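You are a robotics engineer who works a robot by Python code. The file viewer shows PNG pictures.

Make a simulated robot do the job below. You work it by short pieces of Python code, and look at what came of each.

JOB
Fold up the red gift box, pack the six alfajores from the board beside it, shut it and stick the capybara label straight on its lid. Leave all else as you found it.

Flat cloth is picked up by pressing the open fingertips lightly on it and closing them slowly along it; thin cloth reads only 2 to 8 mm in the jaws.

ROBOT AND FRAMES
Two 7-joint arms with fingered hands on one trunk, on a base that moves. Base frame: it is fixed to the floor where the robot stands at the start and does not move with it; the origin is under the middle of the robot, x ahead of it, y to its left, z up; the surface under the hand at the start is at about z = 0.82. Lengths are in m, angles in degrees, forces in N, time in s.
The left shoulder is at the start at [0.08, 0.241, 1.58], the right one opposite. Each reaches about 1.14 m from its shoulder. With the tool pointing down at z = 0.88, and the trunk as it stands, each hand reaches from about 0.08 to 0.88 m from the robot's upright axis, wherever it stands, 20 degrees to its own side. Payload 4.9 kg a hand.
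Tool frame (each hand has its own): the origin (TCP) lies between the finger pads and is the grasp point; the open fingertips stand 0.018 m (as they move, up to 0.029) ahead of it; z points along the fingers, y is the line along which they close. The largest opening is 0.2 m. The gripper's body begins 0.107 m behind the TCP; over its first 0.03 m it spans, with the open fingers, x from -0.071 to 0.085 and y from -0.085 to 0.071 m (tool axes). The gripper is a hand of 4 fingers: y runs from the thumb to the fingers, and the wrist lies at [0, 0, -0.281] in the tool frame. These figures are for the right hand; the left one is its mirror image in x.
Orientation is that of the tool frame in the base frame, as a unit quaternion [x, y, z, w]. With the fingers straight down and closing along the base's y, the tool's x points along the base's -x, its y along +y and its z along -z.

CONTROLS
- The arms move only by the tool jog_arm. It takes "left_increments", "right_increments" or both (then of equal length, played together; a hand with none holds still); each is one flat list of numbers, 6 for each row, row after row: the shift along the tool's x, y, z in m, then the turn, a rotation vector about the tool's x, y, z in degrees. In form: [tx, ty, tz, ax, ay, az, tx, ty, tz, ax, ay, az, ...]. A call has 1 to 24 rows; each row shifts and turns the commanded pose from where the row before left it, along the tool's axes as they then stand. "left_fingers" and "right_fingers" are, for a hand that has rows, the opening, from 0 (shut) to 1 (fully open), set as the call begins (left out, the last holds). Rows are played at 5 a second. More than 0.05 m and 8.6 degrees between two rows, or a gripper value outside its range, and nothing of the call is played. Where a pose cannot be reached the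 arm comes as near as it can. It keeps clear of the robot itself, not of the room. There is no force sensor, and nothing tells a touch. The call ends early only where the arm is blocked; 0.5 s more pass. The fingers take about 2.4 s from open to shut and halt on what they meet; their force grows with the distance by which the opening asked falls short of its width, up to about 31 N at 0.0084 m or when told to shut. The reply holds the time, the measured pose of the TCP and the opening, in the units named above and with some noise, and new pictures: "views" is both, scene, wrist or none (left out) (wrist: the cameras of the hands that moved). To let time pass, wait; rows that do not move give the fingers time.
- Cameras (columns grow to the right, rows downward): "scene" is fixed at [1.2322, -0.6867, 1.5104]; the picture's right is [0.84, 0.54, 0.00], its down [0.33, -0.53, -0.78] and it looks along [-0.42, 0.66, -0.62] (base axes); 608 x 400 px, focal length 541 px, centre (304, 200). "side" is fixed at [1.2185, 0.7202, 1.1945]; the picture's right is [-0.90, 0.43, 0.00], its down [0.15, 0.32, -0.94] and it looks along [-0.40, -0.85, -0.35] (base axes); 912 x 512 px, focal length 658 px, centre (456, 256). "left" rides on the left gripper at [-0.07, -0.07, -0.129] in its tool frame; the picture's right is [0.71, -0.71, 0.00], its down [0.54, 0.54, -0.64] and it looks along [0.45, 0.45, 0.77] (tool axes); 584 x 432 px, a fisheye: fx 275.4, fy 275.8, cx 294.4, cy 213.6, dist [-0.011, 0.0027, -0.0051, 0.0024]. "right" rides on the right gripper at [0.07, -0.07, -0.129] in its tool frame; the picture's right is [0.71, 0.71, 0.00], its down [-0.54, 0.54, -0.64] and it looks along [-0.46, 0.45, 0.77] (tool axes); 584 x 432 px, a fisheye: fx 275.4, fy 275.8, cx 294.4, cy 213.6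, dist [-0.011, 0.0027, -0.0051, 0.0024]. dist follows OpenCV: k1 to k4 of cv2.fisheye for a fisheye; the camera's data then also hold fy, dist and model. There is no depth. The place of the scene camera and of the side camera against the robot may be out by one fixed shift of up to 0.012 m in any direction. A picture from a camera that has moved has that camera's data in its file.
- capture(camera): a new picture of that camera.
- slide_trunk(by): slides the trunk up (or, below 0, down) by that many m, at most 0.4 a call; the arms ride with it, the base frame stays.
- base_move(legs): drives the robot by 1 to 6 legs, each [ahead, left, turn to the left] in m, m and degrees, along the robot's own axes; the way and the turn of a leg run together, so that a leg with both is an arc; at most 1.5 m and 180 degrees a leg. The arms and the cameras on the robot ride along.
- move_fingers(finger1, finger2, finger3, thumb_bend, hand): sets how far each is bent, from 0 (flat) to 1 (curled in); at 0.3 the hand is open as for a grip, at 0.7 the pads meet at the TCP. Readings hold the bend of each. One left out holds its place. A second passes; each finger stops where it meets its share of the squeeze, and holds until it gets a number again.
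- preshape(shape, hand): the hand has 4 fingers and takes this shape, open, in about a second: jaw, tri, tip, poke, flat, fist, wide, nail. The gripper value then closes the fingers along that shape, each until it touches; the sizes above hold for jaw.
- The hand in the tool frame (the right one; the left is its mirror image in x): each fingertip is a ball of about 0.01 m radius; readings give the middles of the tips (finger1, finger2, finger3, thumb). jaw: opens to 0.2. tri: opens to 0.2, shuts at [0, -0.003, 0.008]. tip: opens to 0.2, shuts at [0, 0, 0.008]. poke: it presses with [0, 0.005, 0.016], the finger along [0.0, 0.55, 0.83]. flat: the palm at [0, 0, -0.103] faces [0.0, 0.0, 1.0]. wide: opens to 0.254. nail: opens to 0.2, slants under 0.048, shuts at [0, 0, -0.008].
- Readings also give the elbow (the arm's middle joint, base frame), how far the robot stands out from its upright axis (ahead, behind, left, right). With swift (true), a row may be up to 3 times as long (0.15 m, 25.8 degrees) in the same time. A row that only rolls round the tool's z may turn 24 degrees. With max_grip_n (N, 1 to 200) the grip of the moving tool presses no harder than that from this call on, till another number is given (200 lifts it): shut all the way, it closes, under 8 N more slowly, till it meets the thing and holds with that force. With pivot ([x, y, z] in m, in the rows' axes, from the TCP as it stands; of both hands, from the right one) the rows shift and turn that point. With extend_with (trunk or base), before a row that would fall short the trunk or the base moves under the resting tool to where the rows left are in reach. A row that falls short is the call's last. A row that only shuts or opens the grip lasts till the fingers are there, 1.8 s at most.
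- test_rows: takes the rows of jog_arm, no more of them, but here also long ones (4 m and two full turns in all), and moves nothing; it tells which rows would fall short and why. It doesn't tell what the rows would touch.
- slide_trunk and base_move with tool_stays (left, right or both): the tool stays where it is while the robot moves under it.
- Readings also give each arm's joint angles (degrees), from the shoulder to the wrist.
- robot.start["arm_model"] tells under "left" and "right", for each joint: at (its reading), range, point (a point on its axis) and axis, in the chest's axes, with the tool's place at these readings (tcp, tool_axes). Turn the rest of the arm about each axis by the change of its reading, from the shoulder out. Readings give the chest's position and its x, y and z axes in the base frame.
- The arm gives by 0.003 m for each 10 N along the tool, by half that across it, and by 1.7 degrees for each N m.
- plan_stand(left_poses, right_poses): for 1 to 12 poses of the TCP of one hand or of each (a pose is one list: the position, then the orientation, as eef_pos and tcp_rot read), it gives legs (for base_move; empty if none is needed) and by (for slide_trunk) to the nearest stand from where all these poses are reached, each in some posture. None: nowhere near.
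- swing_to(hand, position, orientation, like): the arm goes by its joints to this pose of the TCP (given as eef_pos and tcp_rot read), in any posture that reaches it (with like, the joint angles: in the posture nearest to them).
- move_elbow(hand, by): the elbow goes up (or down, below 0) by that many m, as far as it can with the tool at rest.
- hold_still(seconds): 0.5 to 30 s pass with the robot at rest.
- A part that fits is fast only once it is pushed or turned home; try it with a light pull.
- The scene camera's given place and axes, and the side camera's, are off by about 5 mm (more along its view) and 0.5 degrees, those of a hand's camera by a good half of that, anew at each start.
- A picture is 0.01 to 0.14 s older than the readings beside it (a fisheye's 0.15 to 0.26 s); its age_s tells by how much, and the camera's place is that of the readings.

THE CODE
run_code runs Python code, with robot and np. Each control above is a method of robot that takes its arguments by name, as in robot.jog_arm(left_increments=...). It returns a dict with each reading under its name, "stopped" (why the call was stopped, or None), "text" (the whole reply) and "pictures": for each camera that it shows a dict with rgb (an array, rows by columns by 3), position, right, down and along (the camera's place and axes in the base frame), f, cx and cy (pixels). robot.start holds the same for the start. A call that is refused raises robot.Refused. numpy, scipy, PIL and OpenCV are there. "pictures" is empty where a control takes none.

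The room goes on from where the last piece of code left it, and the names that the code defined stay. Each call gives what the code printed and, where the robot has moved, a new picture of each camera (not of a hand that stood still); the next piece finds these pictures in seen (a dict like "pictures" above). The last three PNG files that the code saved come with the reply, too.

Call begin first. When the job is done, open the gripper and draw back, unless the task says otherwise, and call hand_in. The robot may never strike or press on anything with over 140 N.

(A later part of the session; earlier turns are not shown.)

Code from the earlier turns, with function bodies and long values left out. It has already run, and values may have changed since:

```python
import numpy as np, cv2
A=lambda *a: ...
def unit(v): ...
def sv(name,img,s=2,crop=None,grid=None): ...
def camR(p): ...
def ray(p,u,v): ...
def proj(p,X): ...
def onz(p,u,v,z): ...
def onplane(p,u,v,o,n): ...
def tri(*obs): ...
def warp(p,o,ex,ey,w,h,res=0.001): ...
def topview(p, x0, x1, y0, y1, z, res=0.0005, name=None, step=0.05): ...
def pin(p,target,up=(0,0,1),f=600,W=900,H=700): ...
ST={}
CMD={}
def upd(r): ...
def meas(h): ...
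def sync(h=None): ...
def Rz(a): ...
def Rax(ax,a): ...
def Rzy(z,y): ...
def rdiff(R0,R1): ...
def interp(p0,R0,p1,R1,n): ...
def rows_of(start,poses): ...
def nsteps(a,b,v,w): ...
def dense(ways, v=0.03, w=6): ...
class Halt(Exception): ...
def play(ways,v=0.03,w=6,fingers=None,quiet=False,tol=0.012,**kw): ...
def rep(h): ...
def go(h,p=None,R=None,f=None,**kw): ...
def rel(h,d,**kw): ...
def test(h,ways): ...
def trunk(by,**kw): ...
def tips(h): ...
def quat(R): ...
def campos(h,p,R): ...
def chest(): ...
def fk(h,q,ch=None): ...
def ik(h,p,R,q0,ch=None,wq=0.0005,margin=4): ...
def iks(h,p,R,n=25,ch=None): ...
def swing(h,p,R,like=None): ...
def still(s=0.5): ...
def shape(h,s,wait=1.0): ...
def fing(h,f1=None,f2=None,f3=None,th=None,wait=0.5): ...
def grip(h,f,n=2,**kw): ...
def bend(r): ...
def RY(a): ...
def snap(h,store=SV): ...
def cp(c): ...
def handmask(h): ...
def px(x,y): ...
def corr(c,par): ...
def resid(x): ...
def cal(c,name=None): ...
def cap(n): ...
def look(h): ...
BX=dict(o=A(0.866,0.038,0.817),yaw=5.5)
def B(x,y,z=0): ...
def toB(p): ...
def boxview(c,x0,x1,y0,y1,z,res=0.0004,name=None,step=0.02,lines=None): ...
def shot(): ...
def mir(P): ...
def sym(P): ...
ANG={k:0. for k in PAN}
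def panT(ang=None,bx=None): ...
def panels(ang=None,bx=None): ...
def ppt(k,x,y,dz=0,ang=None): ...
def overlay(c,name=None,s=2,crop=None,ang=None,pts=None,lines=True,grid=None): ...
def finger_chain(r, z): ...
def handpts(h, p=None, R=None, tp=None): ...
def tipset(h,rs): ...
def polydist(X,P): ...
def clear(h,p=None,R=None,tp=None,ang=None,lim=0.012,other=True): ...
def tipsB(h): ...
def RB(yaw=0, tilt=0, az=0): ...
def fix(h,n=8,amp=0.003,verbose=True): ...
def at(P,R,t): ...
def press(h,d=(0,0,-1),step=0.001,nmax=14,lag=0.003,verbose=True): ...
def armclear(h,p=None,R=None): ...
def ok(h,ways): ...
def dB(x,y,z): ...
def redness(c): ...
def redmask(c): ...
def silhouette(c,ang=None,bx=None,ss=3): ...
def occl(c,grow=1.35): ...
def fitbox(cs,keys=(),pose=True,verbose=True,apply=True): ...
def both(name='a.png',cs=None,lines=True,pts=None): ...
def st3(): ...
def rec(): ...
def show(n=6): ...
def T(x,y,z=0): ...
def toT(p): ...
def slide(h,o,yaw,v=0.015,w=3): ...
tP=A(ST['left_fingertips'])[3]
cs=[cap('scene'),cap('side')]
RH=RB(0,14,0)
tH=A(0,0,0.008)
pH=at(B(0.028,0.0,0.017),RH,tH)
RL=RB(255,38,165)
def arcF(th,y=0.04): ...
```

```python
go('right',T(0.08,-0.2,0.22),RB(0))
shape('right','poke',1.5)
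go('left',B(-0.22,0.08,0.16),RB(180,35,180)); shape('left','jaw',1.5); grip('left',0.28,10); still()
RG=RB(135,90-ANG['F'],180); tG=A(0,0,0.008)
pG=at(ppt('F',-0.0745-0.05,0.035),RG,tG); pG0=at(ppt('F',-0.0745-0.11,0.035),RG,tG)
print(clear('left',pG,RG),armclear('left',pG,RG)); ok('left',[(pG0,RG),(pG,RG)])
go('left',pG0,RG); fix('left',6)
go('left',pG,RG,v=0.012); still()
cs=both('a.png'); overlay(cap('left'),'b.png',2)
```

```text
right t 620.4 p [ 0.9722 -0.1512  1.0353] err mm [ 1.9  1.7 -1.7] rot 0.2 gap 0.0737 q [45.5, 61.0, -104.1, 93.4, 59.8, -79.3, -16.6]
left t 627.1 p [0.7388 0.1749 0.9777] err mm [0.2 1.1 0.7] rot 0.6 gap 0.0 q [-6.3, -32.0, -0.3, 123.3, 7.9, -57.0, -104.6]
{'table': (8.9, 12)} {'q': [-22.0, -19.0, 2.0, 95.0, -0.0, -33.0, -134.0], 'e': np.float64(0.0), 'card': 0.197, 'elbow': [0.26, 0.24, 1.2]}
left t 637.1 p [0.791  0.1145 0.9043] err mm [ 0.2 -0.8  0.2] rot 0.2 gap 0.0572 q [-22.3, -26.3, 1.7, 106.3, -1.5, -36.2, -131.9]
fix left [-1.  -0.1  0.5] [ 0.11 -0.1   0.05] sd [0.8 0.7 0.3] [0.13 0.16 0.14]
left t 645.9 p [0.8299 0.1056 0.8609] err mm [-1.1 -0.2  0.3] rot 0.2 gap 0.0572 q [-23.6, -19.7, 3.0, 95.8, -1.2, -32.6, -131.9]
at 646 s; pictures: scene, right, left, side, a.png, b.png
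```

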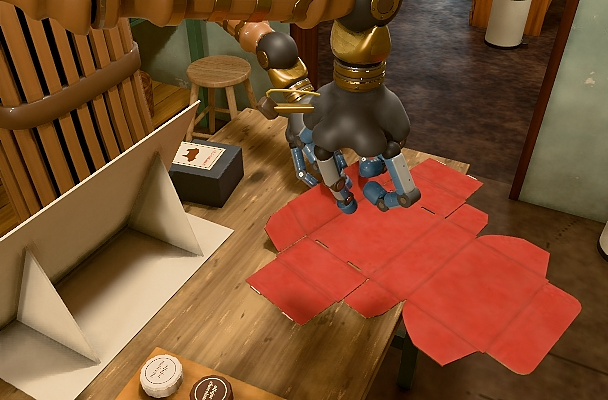

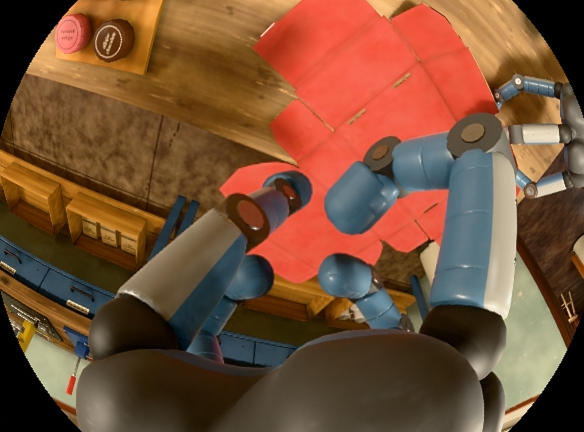

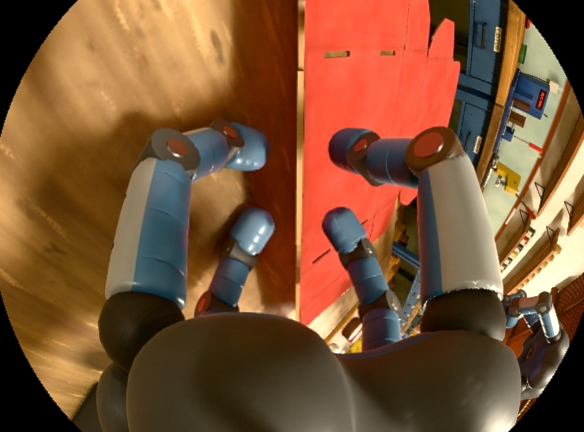

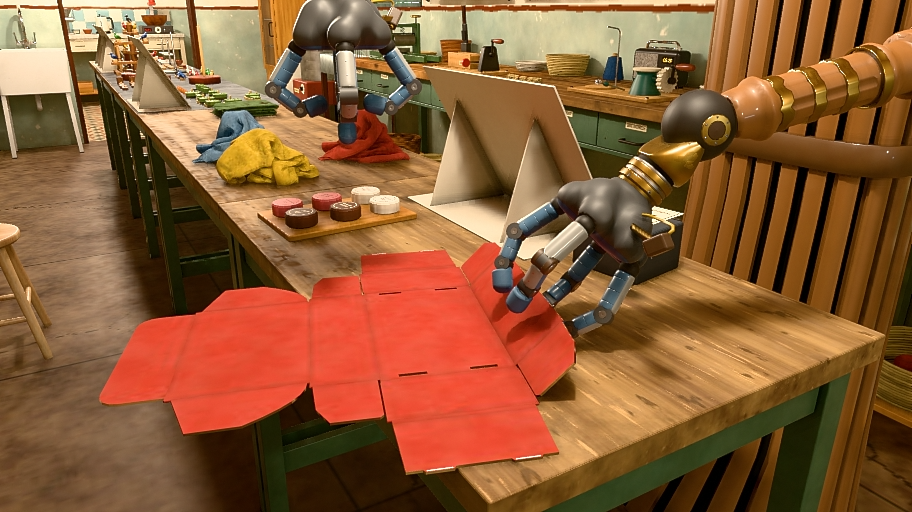

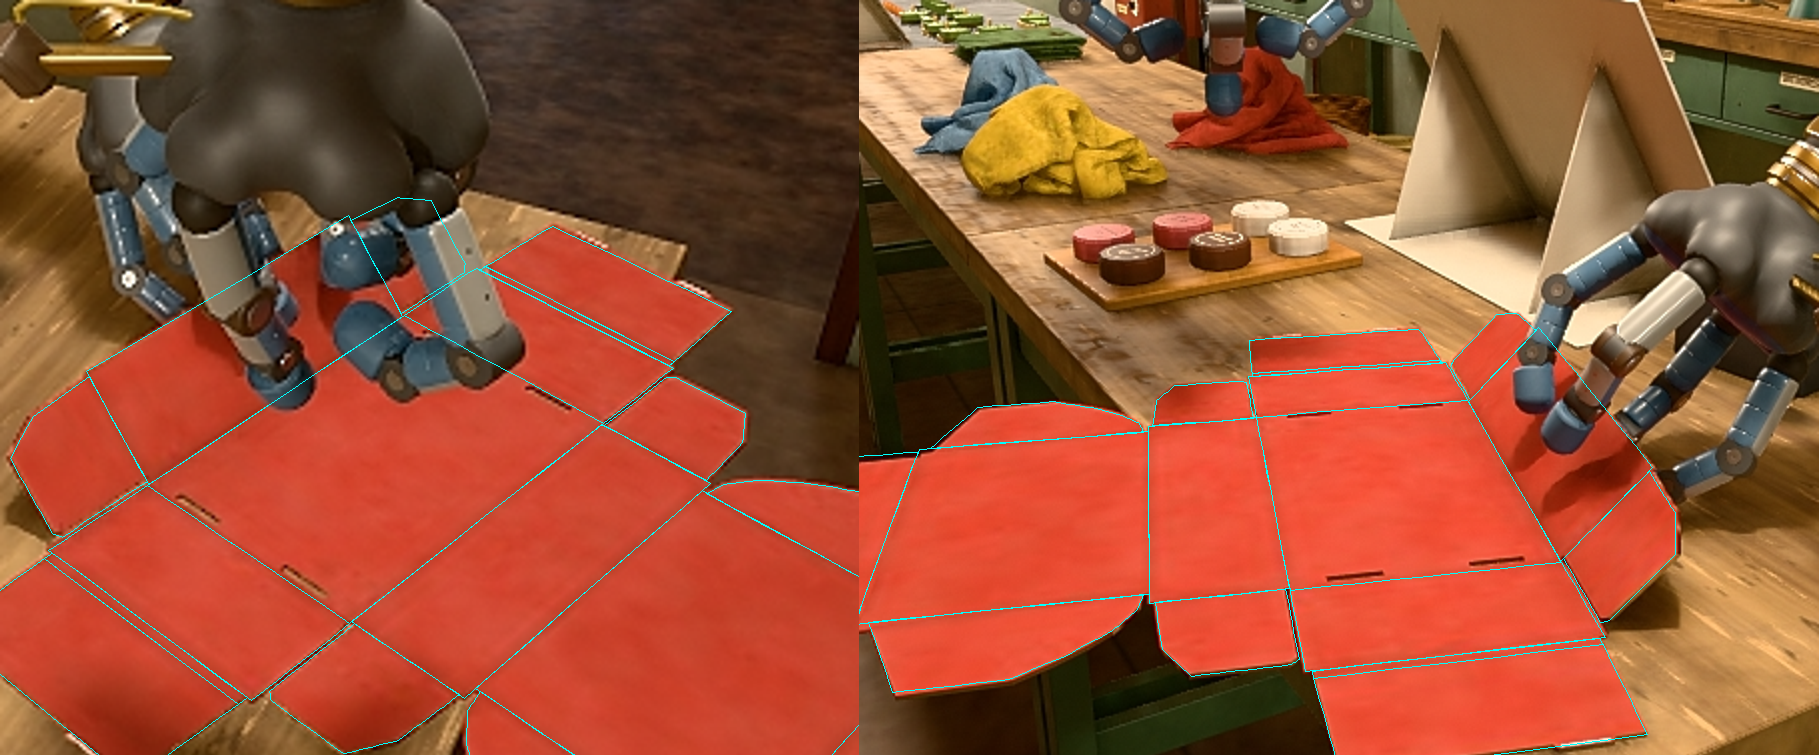

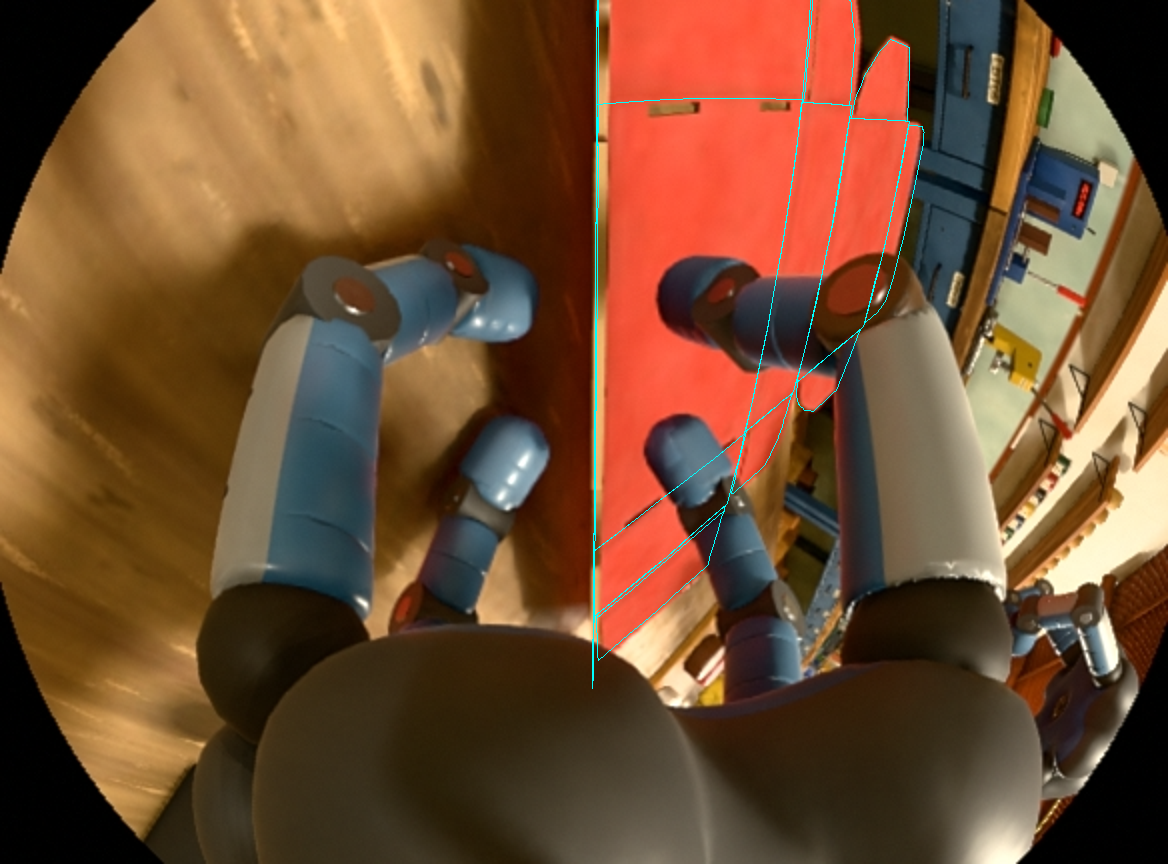

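```python
grip('left',0.0,10,max_grip_n=15); still(); print(ST['left_finger_gap'],ST['left_fingertips'])
overlay(cap('left'),'b.png',2,lines=False)
slide('left',T(0.0,0.06),-3.0,v=0.012,w=2); still()
cs=[cap('scene'),cap('side')]; fitbox(cs,['F']); print(toT(BX['o']))
slide('left',T(-0.04,0.12),5.5,v=0.012,w=2); still()
cs=[cap('scene'),cap('side')]; fitbox(cs,['F']); print(toT(BX['o'])); both('a.png',cs)
```

```text
0.0021 [[-0.0137, 0.0017, 0.0079], [-0.0014, 0.0147, 0.0069], [0.0107, 0.0009, 0.0088], [-0.0001, -0.0088, 0.0073]]
left t 653.4 p [0.7531 0.1381 0.8595] err mm [-0.2 -1.1 -1.1] rot 0.2 gap 0.0027 q [-11.1, -29.3, -5.8, 101.1, -14.7, -29.1, -118.8]
fit cost 6229->3332 shift mm [-0.5 -5. ] o [0.8652 0.0932 0.817 ] yaw -3.60 {'F': np.float64(41.0)}
[-0.001   0.0551  0.    ]
left t 655.5 p [0.7025 0.1825 0.8605] err mm [ 0.1  0.7 -0.1] rot 0.2 gap 0.0021 q [-3.2, -35.7, -7.1, 104.1, -21.1, -26.5, -112.3]
fit cost 4845->3113 shift mm [-1. -2.] o [0.8192 0.1521 0.817 ] yaw 4.60 {'F': np.float64(43.0)}
[-0.0412  0.1181  0.    ]
at 656 s; pictures: scene, left, side, b.png, a.png
```

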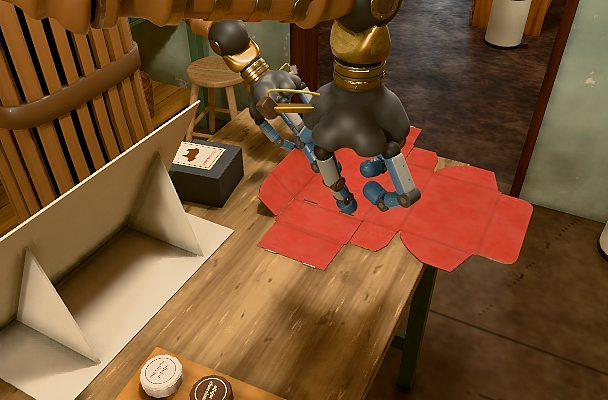

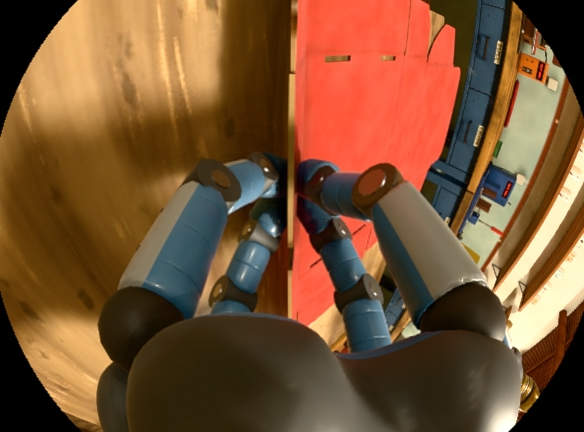

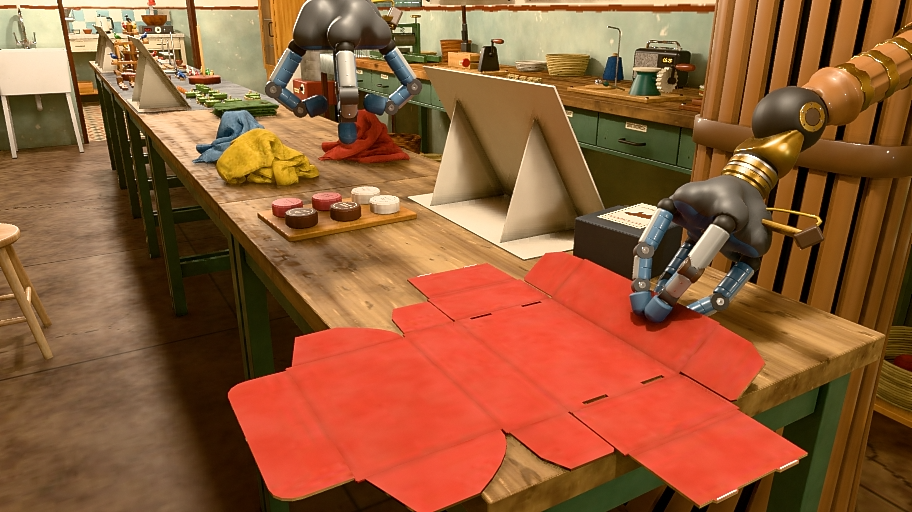

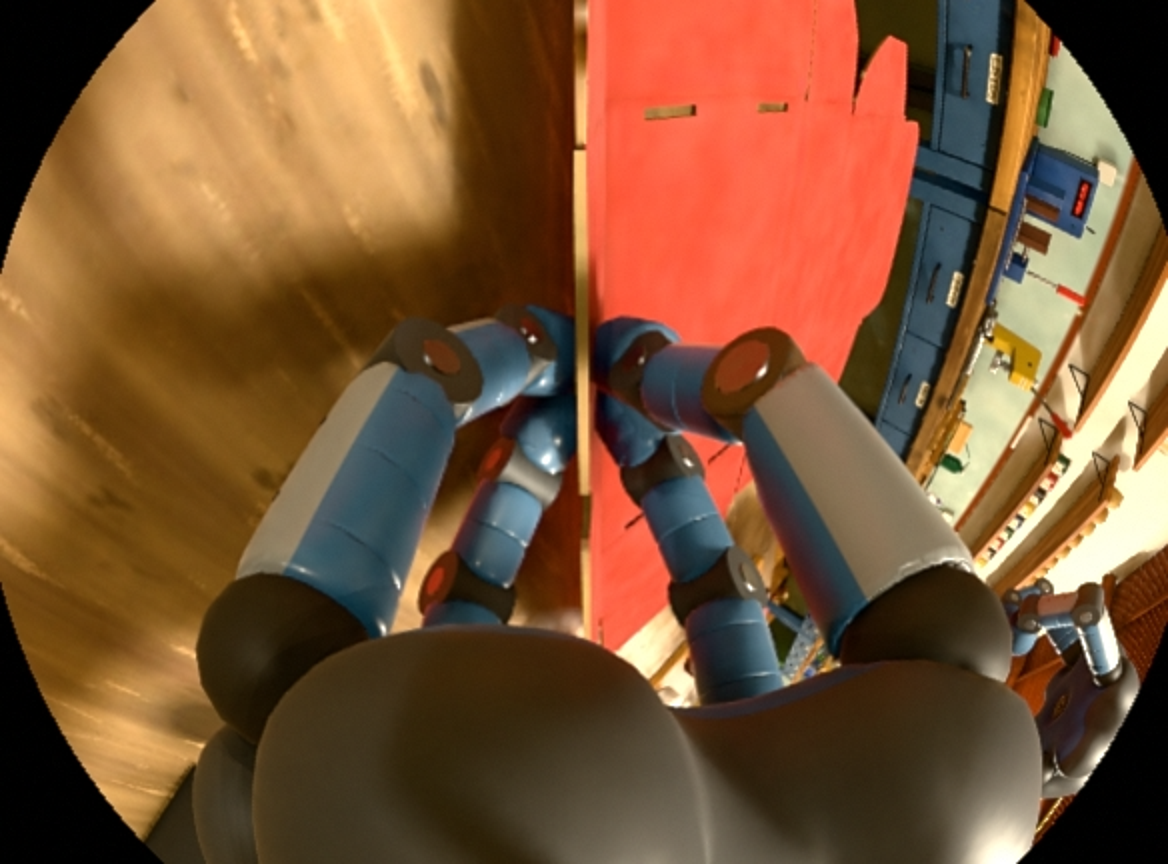

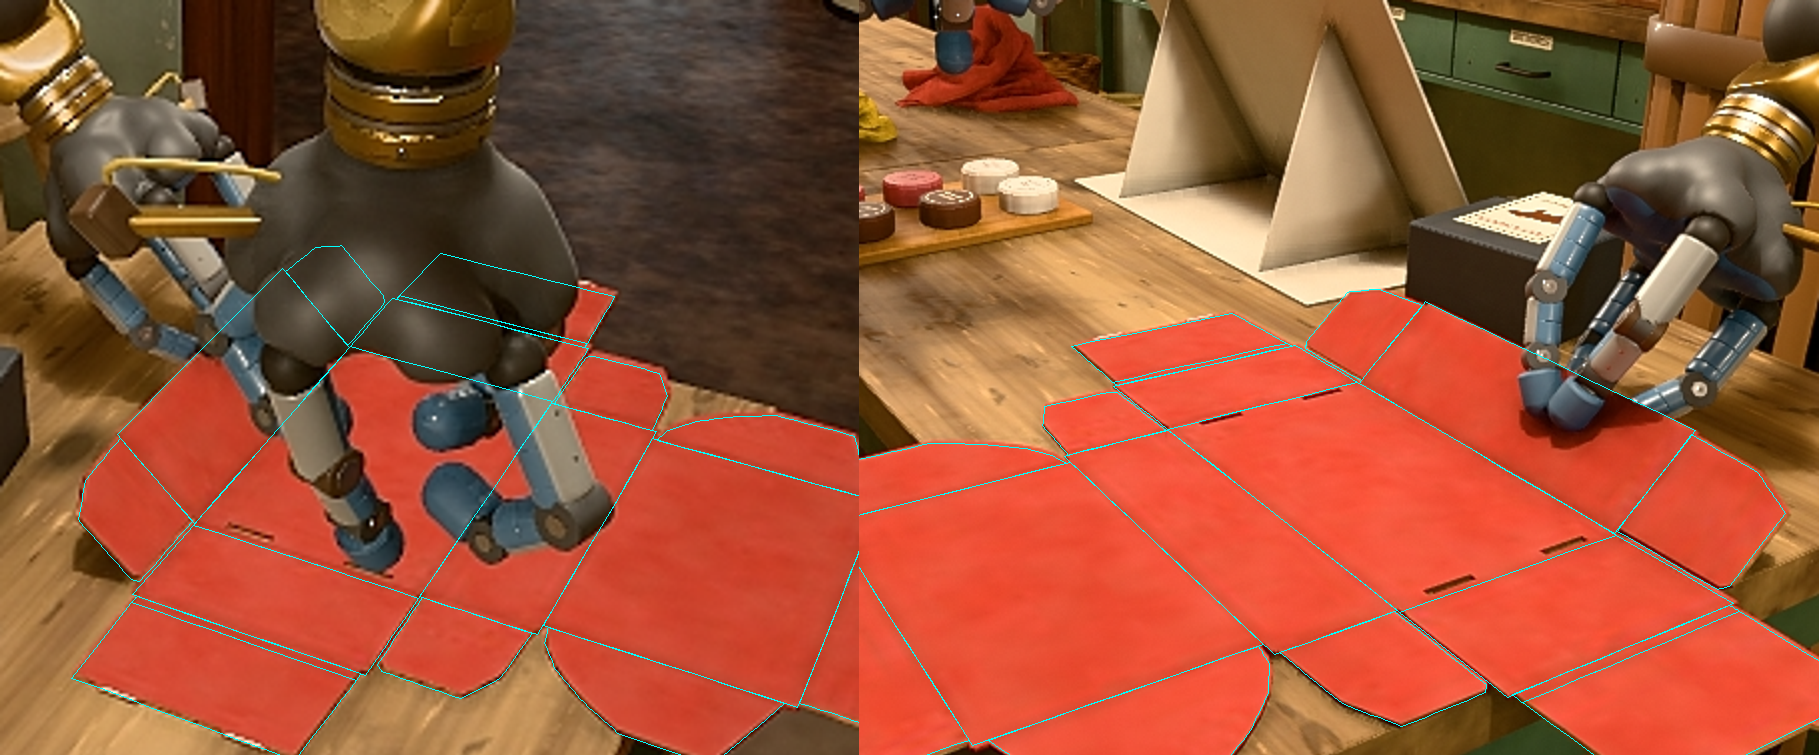

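```python
grip('left',0.25,8,max_grip_n=200); still()
go('left',CMD['left'][0]-CMD['left'][1][:,2]*0.06,v=0.015)
go('left',B(-0.06,0.0,0.25),RB(180,30,180))
go('right',T(0.12,-0.2,0.33),RB(0))
fing('left',f2=bend(0.085),th=bend(0.085),f3=0.63,wait=1.0); fing('left',f1=1.0,wait=2.5); print(ST['left_fingertips'])
trunk(-0.13)
cs=[cap('scene'),cap('side')]; fitbox(cs,['F']); print(toT(BX['o']))
RHl=RB(180,42,180); pHl=at(B(-0.025,0,0.017),RHl,A(0,0,0.008))
print(clear('left',pHl,RHl,ang={'K':118,'lid':16},other=False),armclear('left',pHl,RHl))
tPr=A(ST['right_fingertips'])[3]
def hookK(th,phi=None,y=-0.083,off=-0.013):
    phi=min(15,th*0.7) if phi is None else phi
    az=np.interp(th,[0,90],[-108,-90]); R=RB(az+90,33,az)
    ang={'K':th,'lid':phi}
    return at(ppt('T',0.318,y,off,ang=ang),R,tPr),R,ang
for th in (0,20,45,70,90,105,118):
    p,R,ang=hookK(th); print(th,clear('right',p,R,ang=ang,other=handpts('left',pHl,RHl)),armclear('right',p,R))
```

```text
left t 660.5 p [0.6606 0.1778 0.9027] err mm [-0.7  0.4 -1.4] rot 0.3 gap 0.0514 q [-2.7, -42.8, -7.9, 112.8, -21.0, -28.2, -113.7]
left t 662.6 p [0.7583 0.1493 1.0681] err mm [-1.1  2.   1.1] rot 0.2 gap 0.0516 q [6.6, -26.3, -19.8, 133.2, -12.6, -78.1, -83.0]
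right t 663.8 p [ 1.0115 -0.1497  1.1455] err mm [ 1.4 -0.6 -1.5] rot 0.4 gap 0.0 q [43.1, 70.6, -98.5, 95.6, 69.8, -83.6, -33.9]
[[0.0262, 0.0008, -0.0563], [0.0005, 0.0843, 0.0084], [0.0267, -0.0001, 0.0083], [-0.0002, -0.0849, 0.0073]]
trunk [-0.528, 0.312] None
fit cost 3168->3035 shift mm [-0.5  1. ] o [0.8187 0.1531 0.817 ] yaw 4.45 {'F': np.float64(42.5)}
[-0.0416  0.1191  0.    ]
{'base': (4.7, 25), 'F': (-1.6, 1), 'lid': (4.2, 52), 'T': (4.3, 52), 'table': (6.2, 25)} {'q': [6.0, -29.0, -17.0, 116.0, -15.0, -47.0, -80.0], 'e': np.float64(0.0), 'card': 0.187, 'elbow': [0.19, 0.16, 1.1]}
0 {'lid': (8.0, 9), 'T': (-5.6, 48), 'table': (-22.0, 51)} {'q': [1.0, 53.0, -73.0, 23.0, 94.0, -45.0, -69.0], 'e': np.float64(0.0), 'card': 0.128, 'elbow': [0.78, -0.2, 1.25]}
20 {'T': (-6.2, 48)} {'q': [21.0, 57.0, -83.0, 60.0, 80.0, -53.0, -44.0], 'e': np.float64(0.0), 'card': 0.14, 'elbow': [0.79, -0.33, 1.27]}
45 {'T': (-3.5, 48)} {'q': [31.0, 58.0, -86.0, 82.0, 76.0, -61.0, -34.0], 'e': np.float64(0.0), 'card': 0.142, 'elbow': [0.78, -0.39, 1.28]}
70 {'T': (1.0, 48)} {'q': [39.0, 58.0, -89.0, 101.0, 73.0, -67.0, -27.0], 'e': np.float64(0.0), 'card': 0.127, 'elbow': [0.75, -0.44, 1.27]}
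90 {'T': (3.3, 51)} {'q': [45.0, 56.0, -94.0, 113.0, 69.0, -69.0, -23.0], 'e': np.float64(0.0), 'card': 0.103, 'elbow': [0.73, -0.46, 1.26]}
105 {'T': (3.2, 51)} {'q': [50.0, 52.0, -100.0, 121.0, 63.0, -69.0, -19.0], 'e': np.float64(0.0), 'card': 0.077, 'elbow': [0.69, -0.48, 1.23]}
118 {'T': (3.1, 51), 'card': (18.4, 64), 'hand': 46.8} {'q': [54.0, 50.0, -108.0, 125.0, 57.0, -68.0, -16.0], 'e': np.float64(0.0), 'card': 0.063, 'elbow': [0.66, -0.49, 1.21]}
at 672 s; pictures: scene, right, left, side
```

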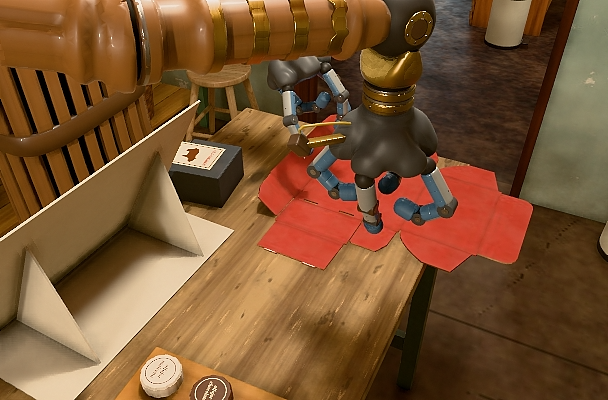

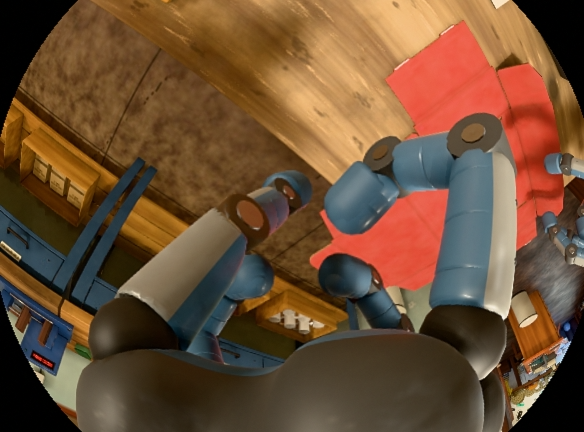

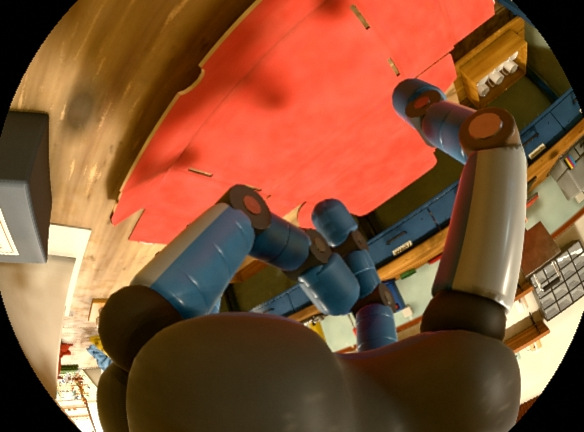

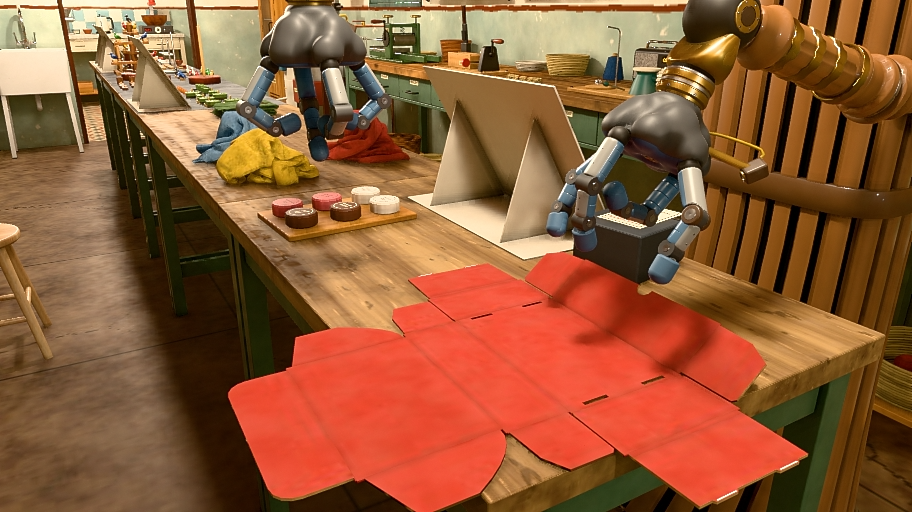

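```python
def hookK(th,phi=None,y=-0.083,off=None):
    phi=min(15,th*0.7) if phi is None else phi
    off=np.interp(th,[0,30,80],[-0.019,-0.018,-0.012]) if off is None else off
    az=np.interp(th,[0,70,118],[-108,-90,-65]); R=RB(az+90,33,az)
    ang={'K':th,'lid':phi}
    return at(ppt('T',0.318,y,off,ang=ang),R,tPr),R,ang
for th in (90,105,118):
    p,R,ang=hookK(th); print(th,clear('right',p,R,ang=ang,other=handpts('left',pHl,RHl)),armclear('right',p,R))
p0,R0,_=hookK(0,y=-0.135,off=0.06); p1,R1,_=hookK(0,y=-0.135,off=-0.024); p2,R2,_=hookK(0,off=-0.024)
print(clear('right',p1,R1),clear('right',p2,R2))
ok('right',[(p0,R0),(p1,R1),(p2,R2)]); ok('left',[(pHl,RHl)])
go('left',pHl+dB(0,0,0.05),RHl); go('right',p0,R0)
fix(['left','right'],10)
go('left',pHl+dB(0,0,0.005),RHl,v=0.012); press('left',lag=0.003)
play({'right':[(p1,R1),(p2,R2)]},v=0.012); still(); print(armclear('right'))
cs=both('a.png')
```

```text
90 {'T': (2.3, 51)} {'q': [42.0, 58.0, -93.0, 109.0, 77.0, -70.0, -36.0], 'e': np.float64(0.0), 'card': 0.119, 'elbow': [0.74, -0.46, 1.27]}
105 {'T': (2.2, 51)} {'q': [44.0, 56.0, -98.0, 113.0, 77.0, -71.0, -40.0], 'e': np.float64(0.0), 'card': 0.106, 'elbow': [0.73, -0.47, 1.26]}
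118 {'T': (2.0, 51), 'hand': 45.9} {'q': [46.0, 55.0, -103.0, 115.0, 76.0, -70.0, -45.0], 'e': np.float64(0.0), 'card': 0.094, 'elbow': [0.72, -0.47, 1.25]}
{'DR': (-3.0, 9), 'table': (-33.0, 51)} {'lid': (-3.0, 9), 'DR': (6.5, 11), 'T': (4.3, 47), 'table': (-33.0, 51)}
left t 672.8 p [0.7861 0.1521 0.889 ] err mm [-2.3  1.3 -0.9] rot 0.2 gap 0.0953 q [4.9, -30.1, -16.8, 124.1, -14.9, -53.4, -80.1]
right t 675.1 p [1.1462 0.0362 0.8834] err mm [ 0.1 -3.  -2.1] rot 0.8 gap 0.0 q [21.4, 53.7, -80.3, 52.4, 80.2, -51.5, -50.1]
fix left [-1.2  1.5 -1.2] [-0.03  0.04  0.17] sd [0.9 0.7 0.8] [0.08 0.11 0.16]
fix right [-0.2 -1.2 -0.6] [-0.4  -0.01 -0.04] sd [0.7 0.6 0.8] [0.11 0.13 0.16]
left t 689.6 p [0.7918 0.1501 0.8464] err mm [ 3.4 -0.7  1.5] rot 0.1 gap 0.0953 q [5.1, -29.1, -16.3, 117.6, -15.3, -47.9, -79.0]
left lags [0.6 1.5 1.3 1.1 1.8 1.4 2.3 3.1] tips [[-48.1, -2.1, 81.9], [-24.3, -88.0, 16.4], [-4.3, -1.8, 34.7], [-24.1, 81.2, 15.8]]
right t 702.4 p [1.1428 0.0904 0.8048] err mm [ 0.8 -0.6  3.3] rot 0.5 gap 0.0 q [0.0, 52.6, -67.0, 20.8, 90.9, -45.9, -70.7]
{'q': [0.0, 53.0, -67.0, 21.0, 91.0, -46.0, -71.0], 'e': 0, 'card': 0.123, 'elbow': [0.77, -0.19, 1.25]}
at 703 s; pictures: scene, right, left, side, a.png
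```

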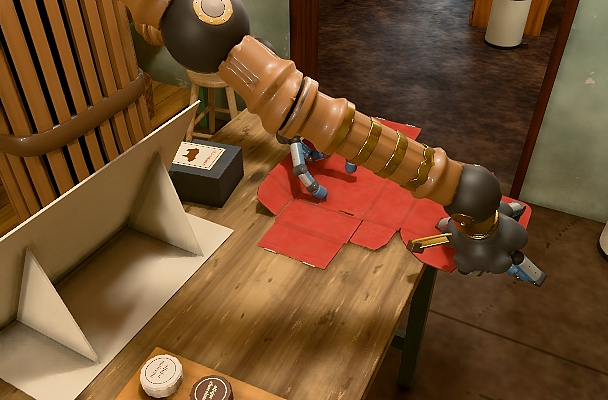

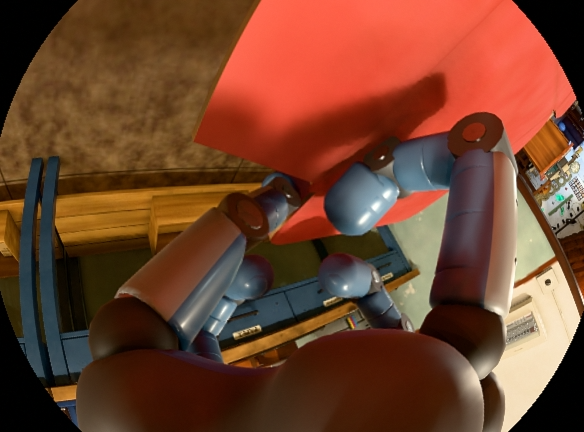

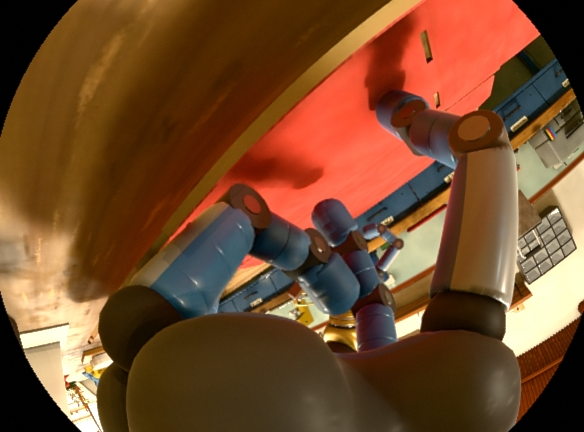

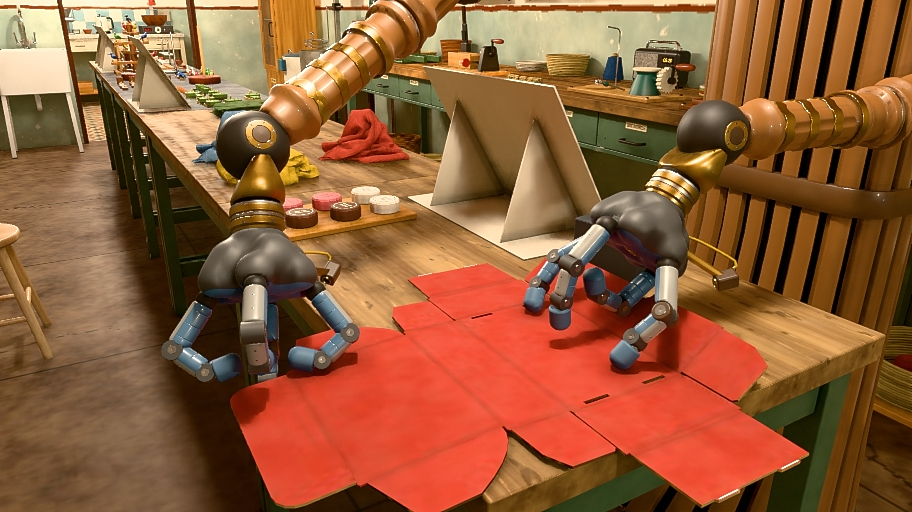

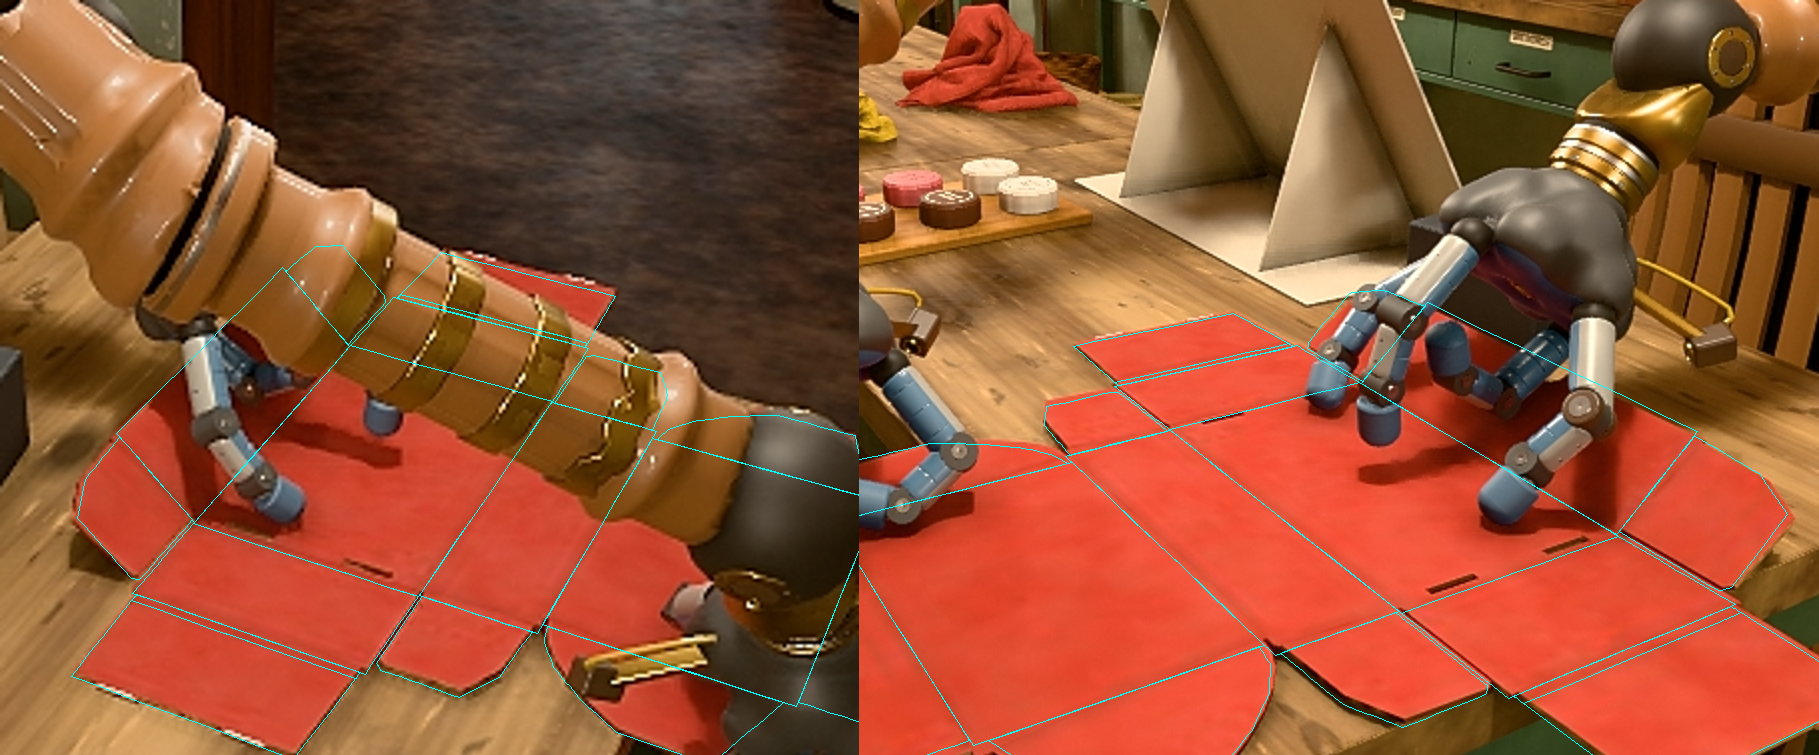

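```python
rel('left',[0,0,-0.002])
for a,b in [(0,20),(20,50)]:
    play({'right':[hookK(th)[:2] for th in np.linspace(a,b,9)]},v=0.012,w=3); still()
    ANG['K']=b; ANG['lid']=13
    cs=[cap('scene'),cap('side')]; fitbox(cs,['K','lid','T','F']); both('a.png' if b==20 else 'b.png',cs); print(armclear('right'))
```

```text
left t 703.6 p [0.789  0.149  0.8394] err mm [ 0.6 -1.8  4.5] rot 0.3 gap 0.1004 q [6.0, -29.3, -16.8, 116.7, -15.0, -46.8, -79.5]
right t 707.6 p [1.1198 0.0906 0.9319] err mm [0.7 1.4 1.2] rot 0.1 gap 0.0 q [20.9, 56.4, -82.9, 59.8, 80.6, -53.4, -45.7]
fit cost 4524->2284 shift mm [-2.  1.] o [0.8167 0.1541 0.817 ] yaw 6.10 {'K': np.float64(20.0), 'lid': np.float64(12.0), 'T': np.float64(1.0), 'F': np.float64(38.5)}
{'q': [21.0, 56.0, -83.0, 60.0, 81.0, -53.0, -46.0], 'e': 0, 'card': 0.14, 'elbow': [0.79, -0.33, 1.27]}
right t 712.0 p [1.0324 0.0916 1.0312] err mm [-0.   1.9  1.4] rot 0.2 gap 0.0 q [31.0, 59.7, -86.6, 84.4, 78.8, -62.6, -37.3]
fit cost 9022->5208 shift mm [-4.  3.] o [0.8127 0.1571 0.817 ] yaw 7.90 {'K': np.float64(50.0), 'lid': np.float64(13.0), 'T': np.float64(0.5), 'F': np.float64(37.0)}
{'q': [31.0, 60.0, -86.0, 84.0, 79.0, -63.0, -37.0], 'e': 0, 'card': 0.153, 'elbow': [0.78, -0.39, 1.29]}
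at 713 s; pictures: scene, right, left, side, a.png, b.png
```

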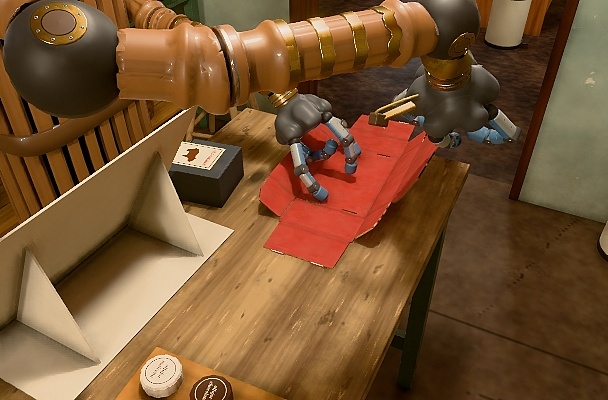

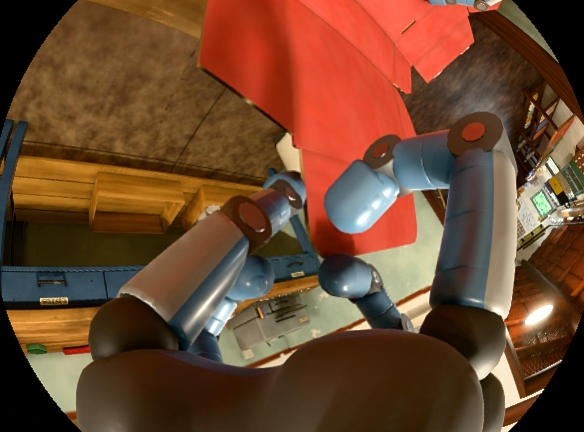

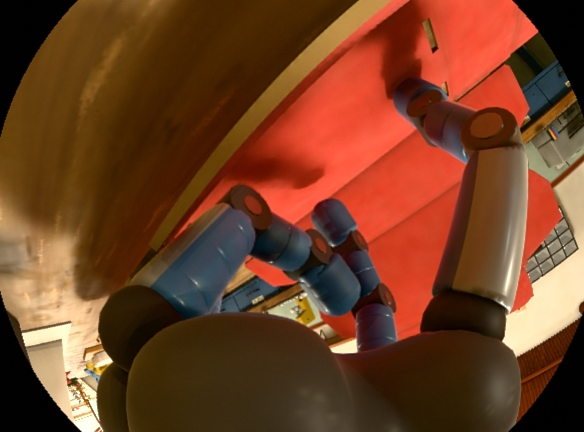

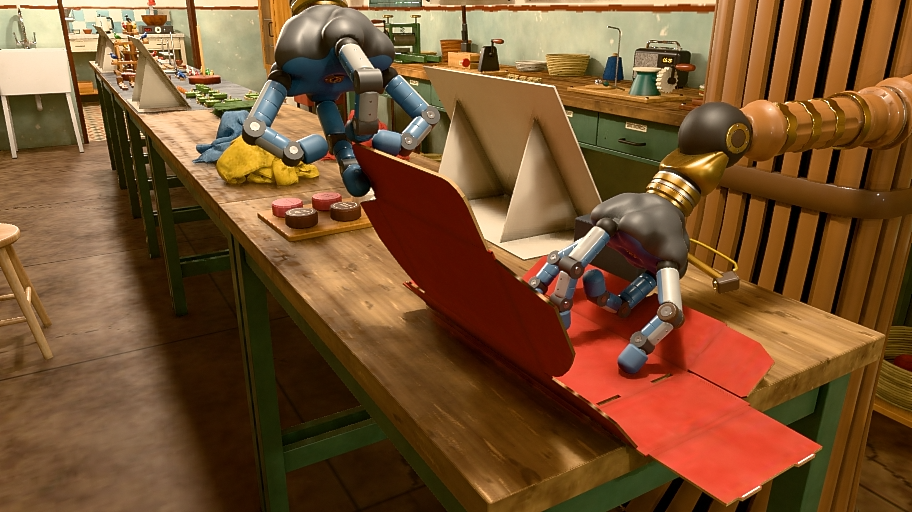

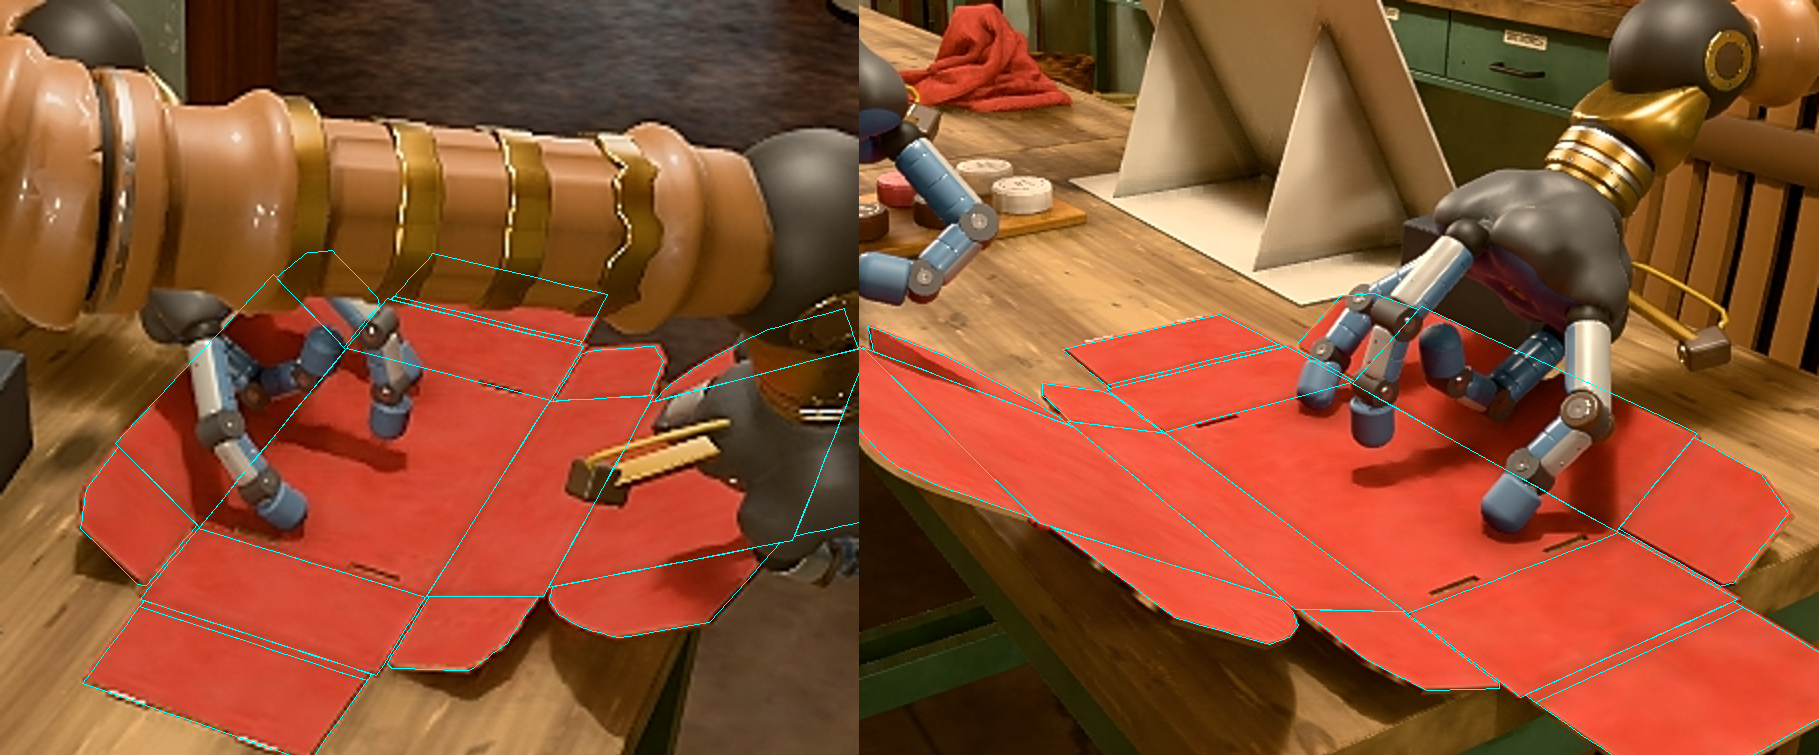

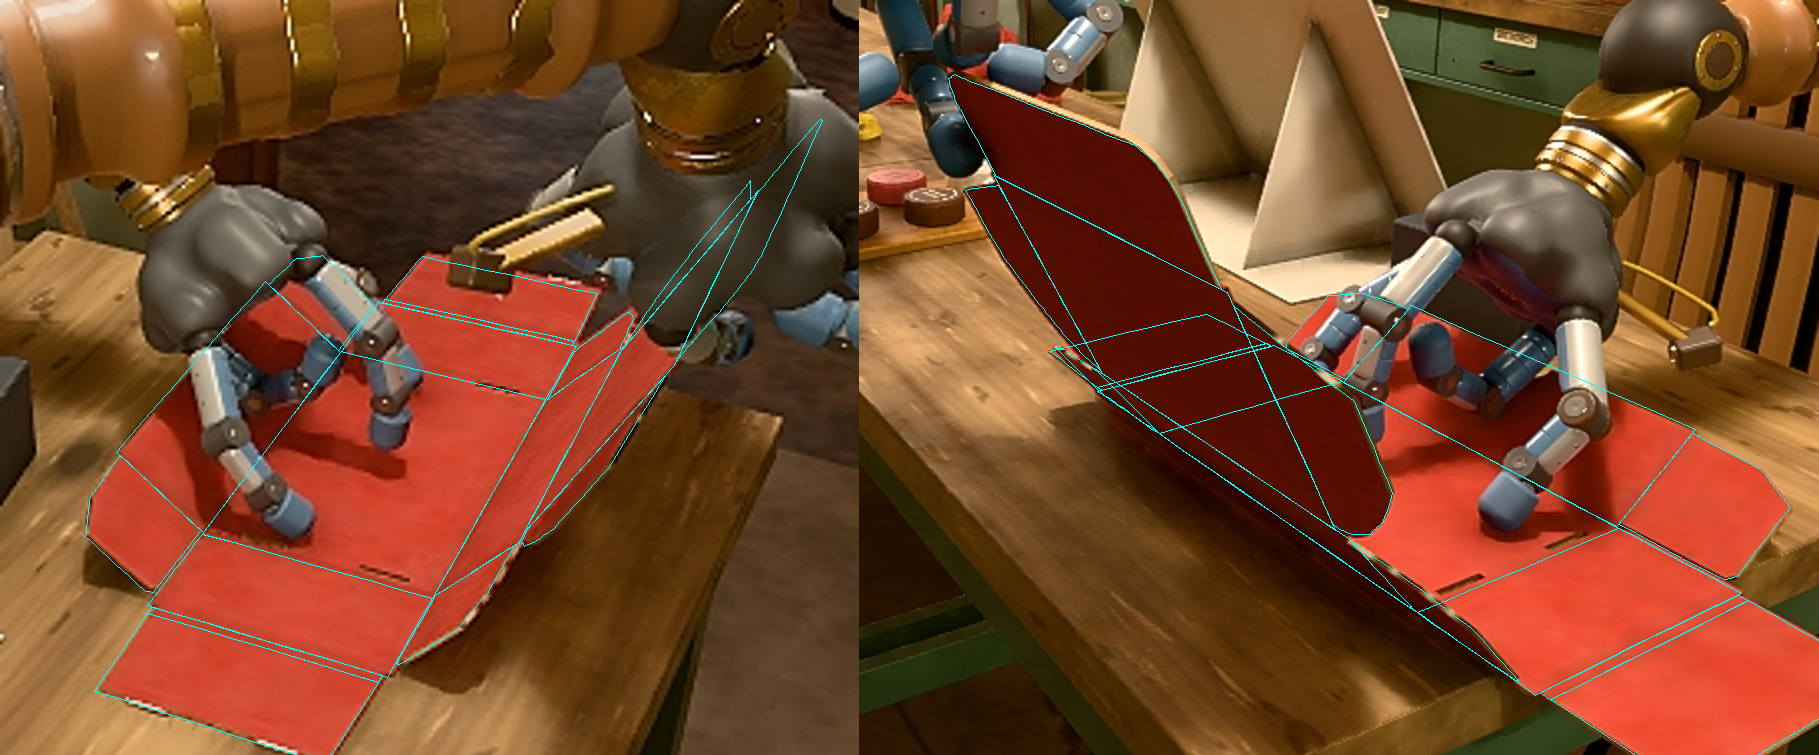

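```python
for a,b in [(52,75),(77,100)]:
    play({'right':[hookK(th,14,y=-0.08)[:2] for th in np.linspace(a,b,7)]},v=0.012,w=3); still()
    ANG['K']=b
    cs=[cap('scene'),cap('side')]; fitbox(cs,['K','lid','T','F']); both('a.png' if b==75 else 'b.png',cs); print(armclear('right'),clear('left'),clear('right'))
```

```text
right t 716.5 p [0.9327 0.0888 1.0665] err mm [-0.1 -0.3  0.1] rot 0.4 gap 0.0 q [36.7, 60.1, -90.2, 100.2, 79.0, -66.9, -35.6]
fit cost 3226->2979 shift mm [ 0.  -0.5] o [0.8127 0.1566 0.817 ] yaw 7.90 {'K': np.float64(75.0), 'lid': np.float64(13.0), 'T': np.float64(-3.0), 'F': np.float64(38.0)}
{'q': [37.0, 60.0, -90.0, 100.0, 79.0, -67.0, -36.0], 'e': 0, 'card': 0.145, 'elbow': [0.76, -0.43, 1.29]} {'base': (3.3, 51), 'F': (6.8, 1), 'table': (4.8, 51)} {'T': (-2.1, 48)}
right t 720.1 p [0.8307 0.0756 1.0582] err mm [-0.1  0.9  0.3] rot 0.6 gap 0.0 q [41.7, 58.6, -96.0, 110.8, 79.5, -69.7, -41.1]
fit cost 1727->1617 shift mm [0.  0.5] o [0.8127 0.1571 0.817 ] yaw 7.60 {'K': np.float64(100.0), 'lid': np.float64(13.0), 'T': np.float64(-7.0), 'F': np.float64(39.5)}
{'q': [42.0, 59.0, -96.0, 111.0, 80.0, -70.0, -41.0], 'e': 0, 'card': 0.124, 'elbow': [0.74, -0.46, 1.27]} {'base': (3.3, 51), 'F': (4.9, 1), 'table': (4.8, 51)} {'T': (-2.4, 51)}
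at 721 s; pictures: scene, right, left, side, a.png, b.png
```

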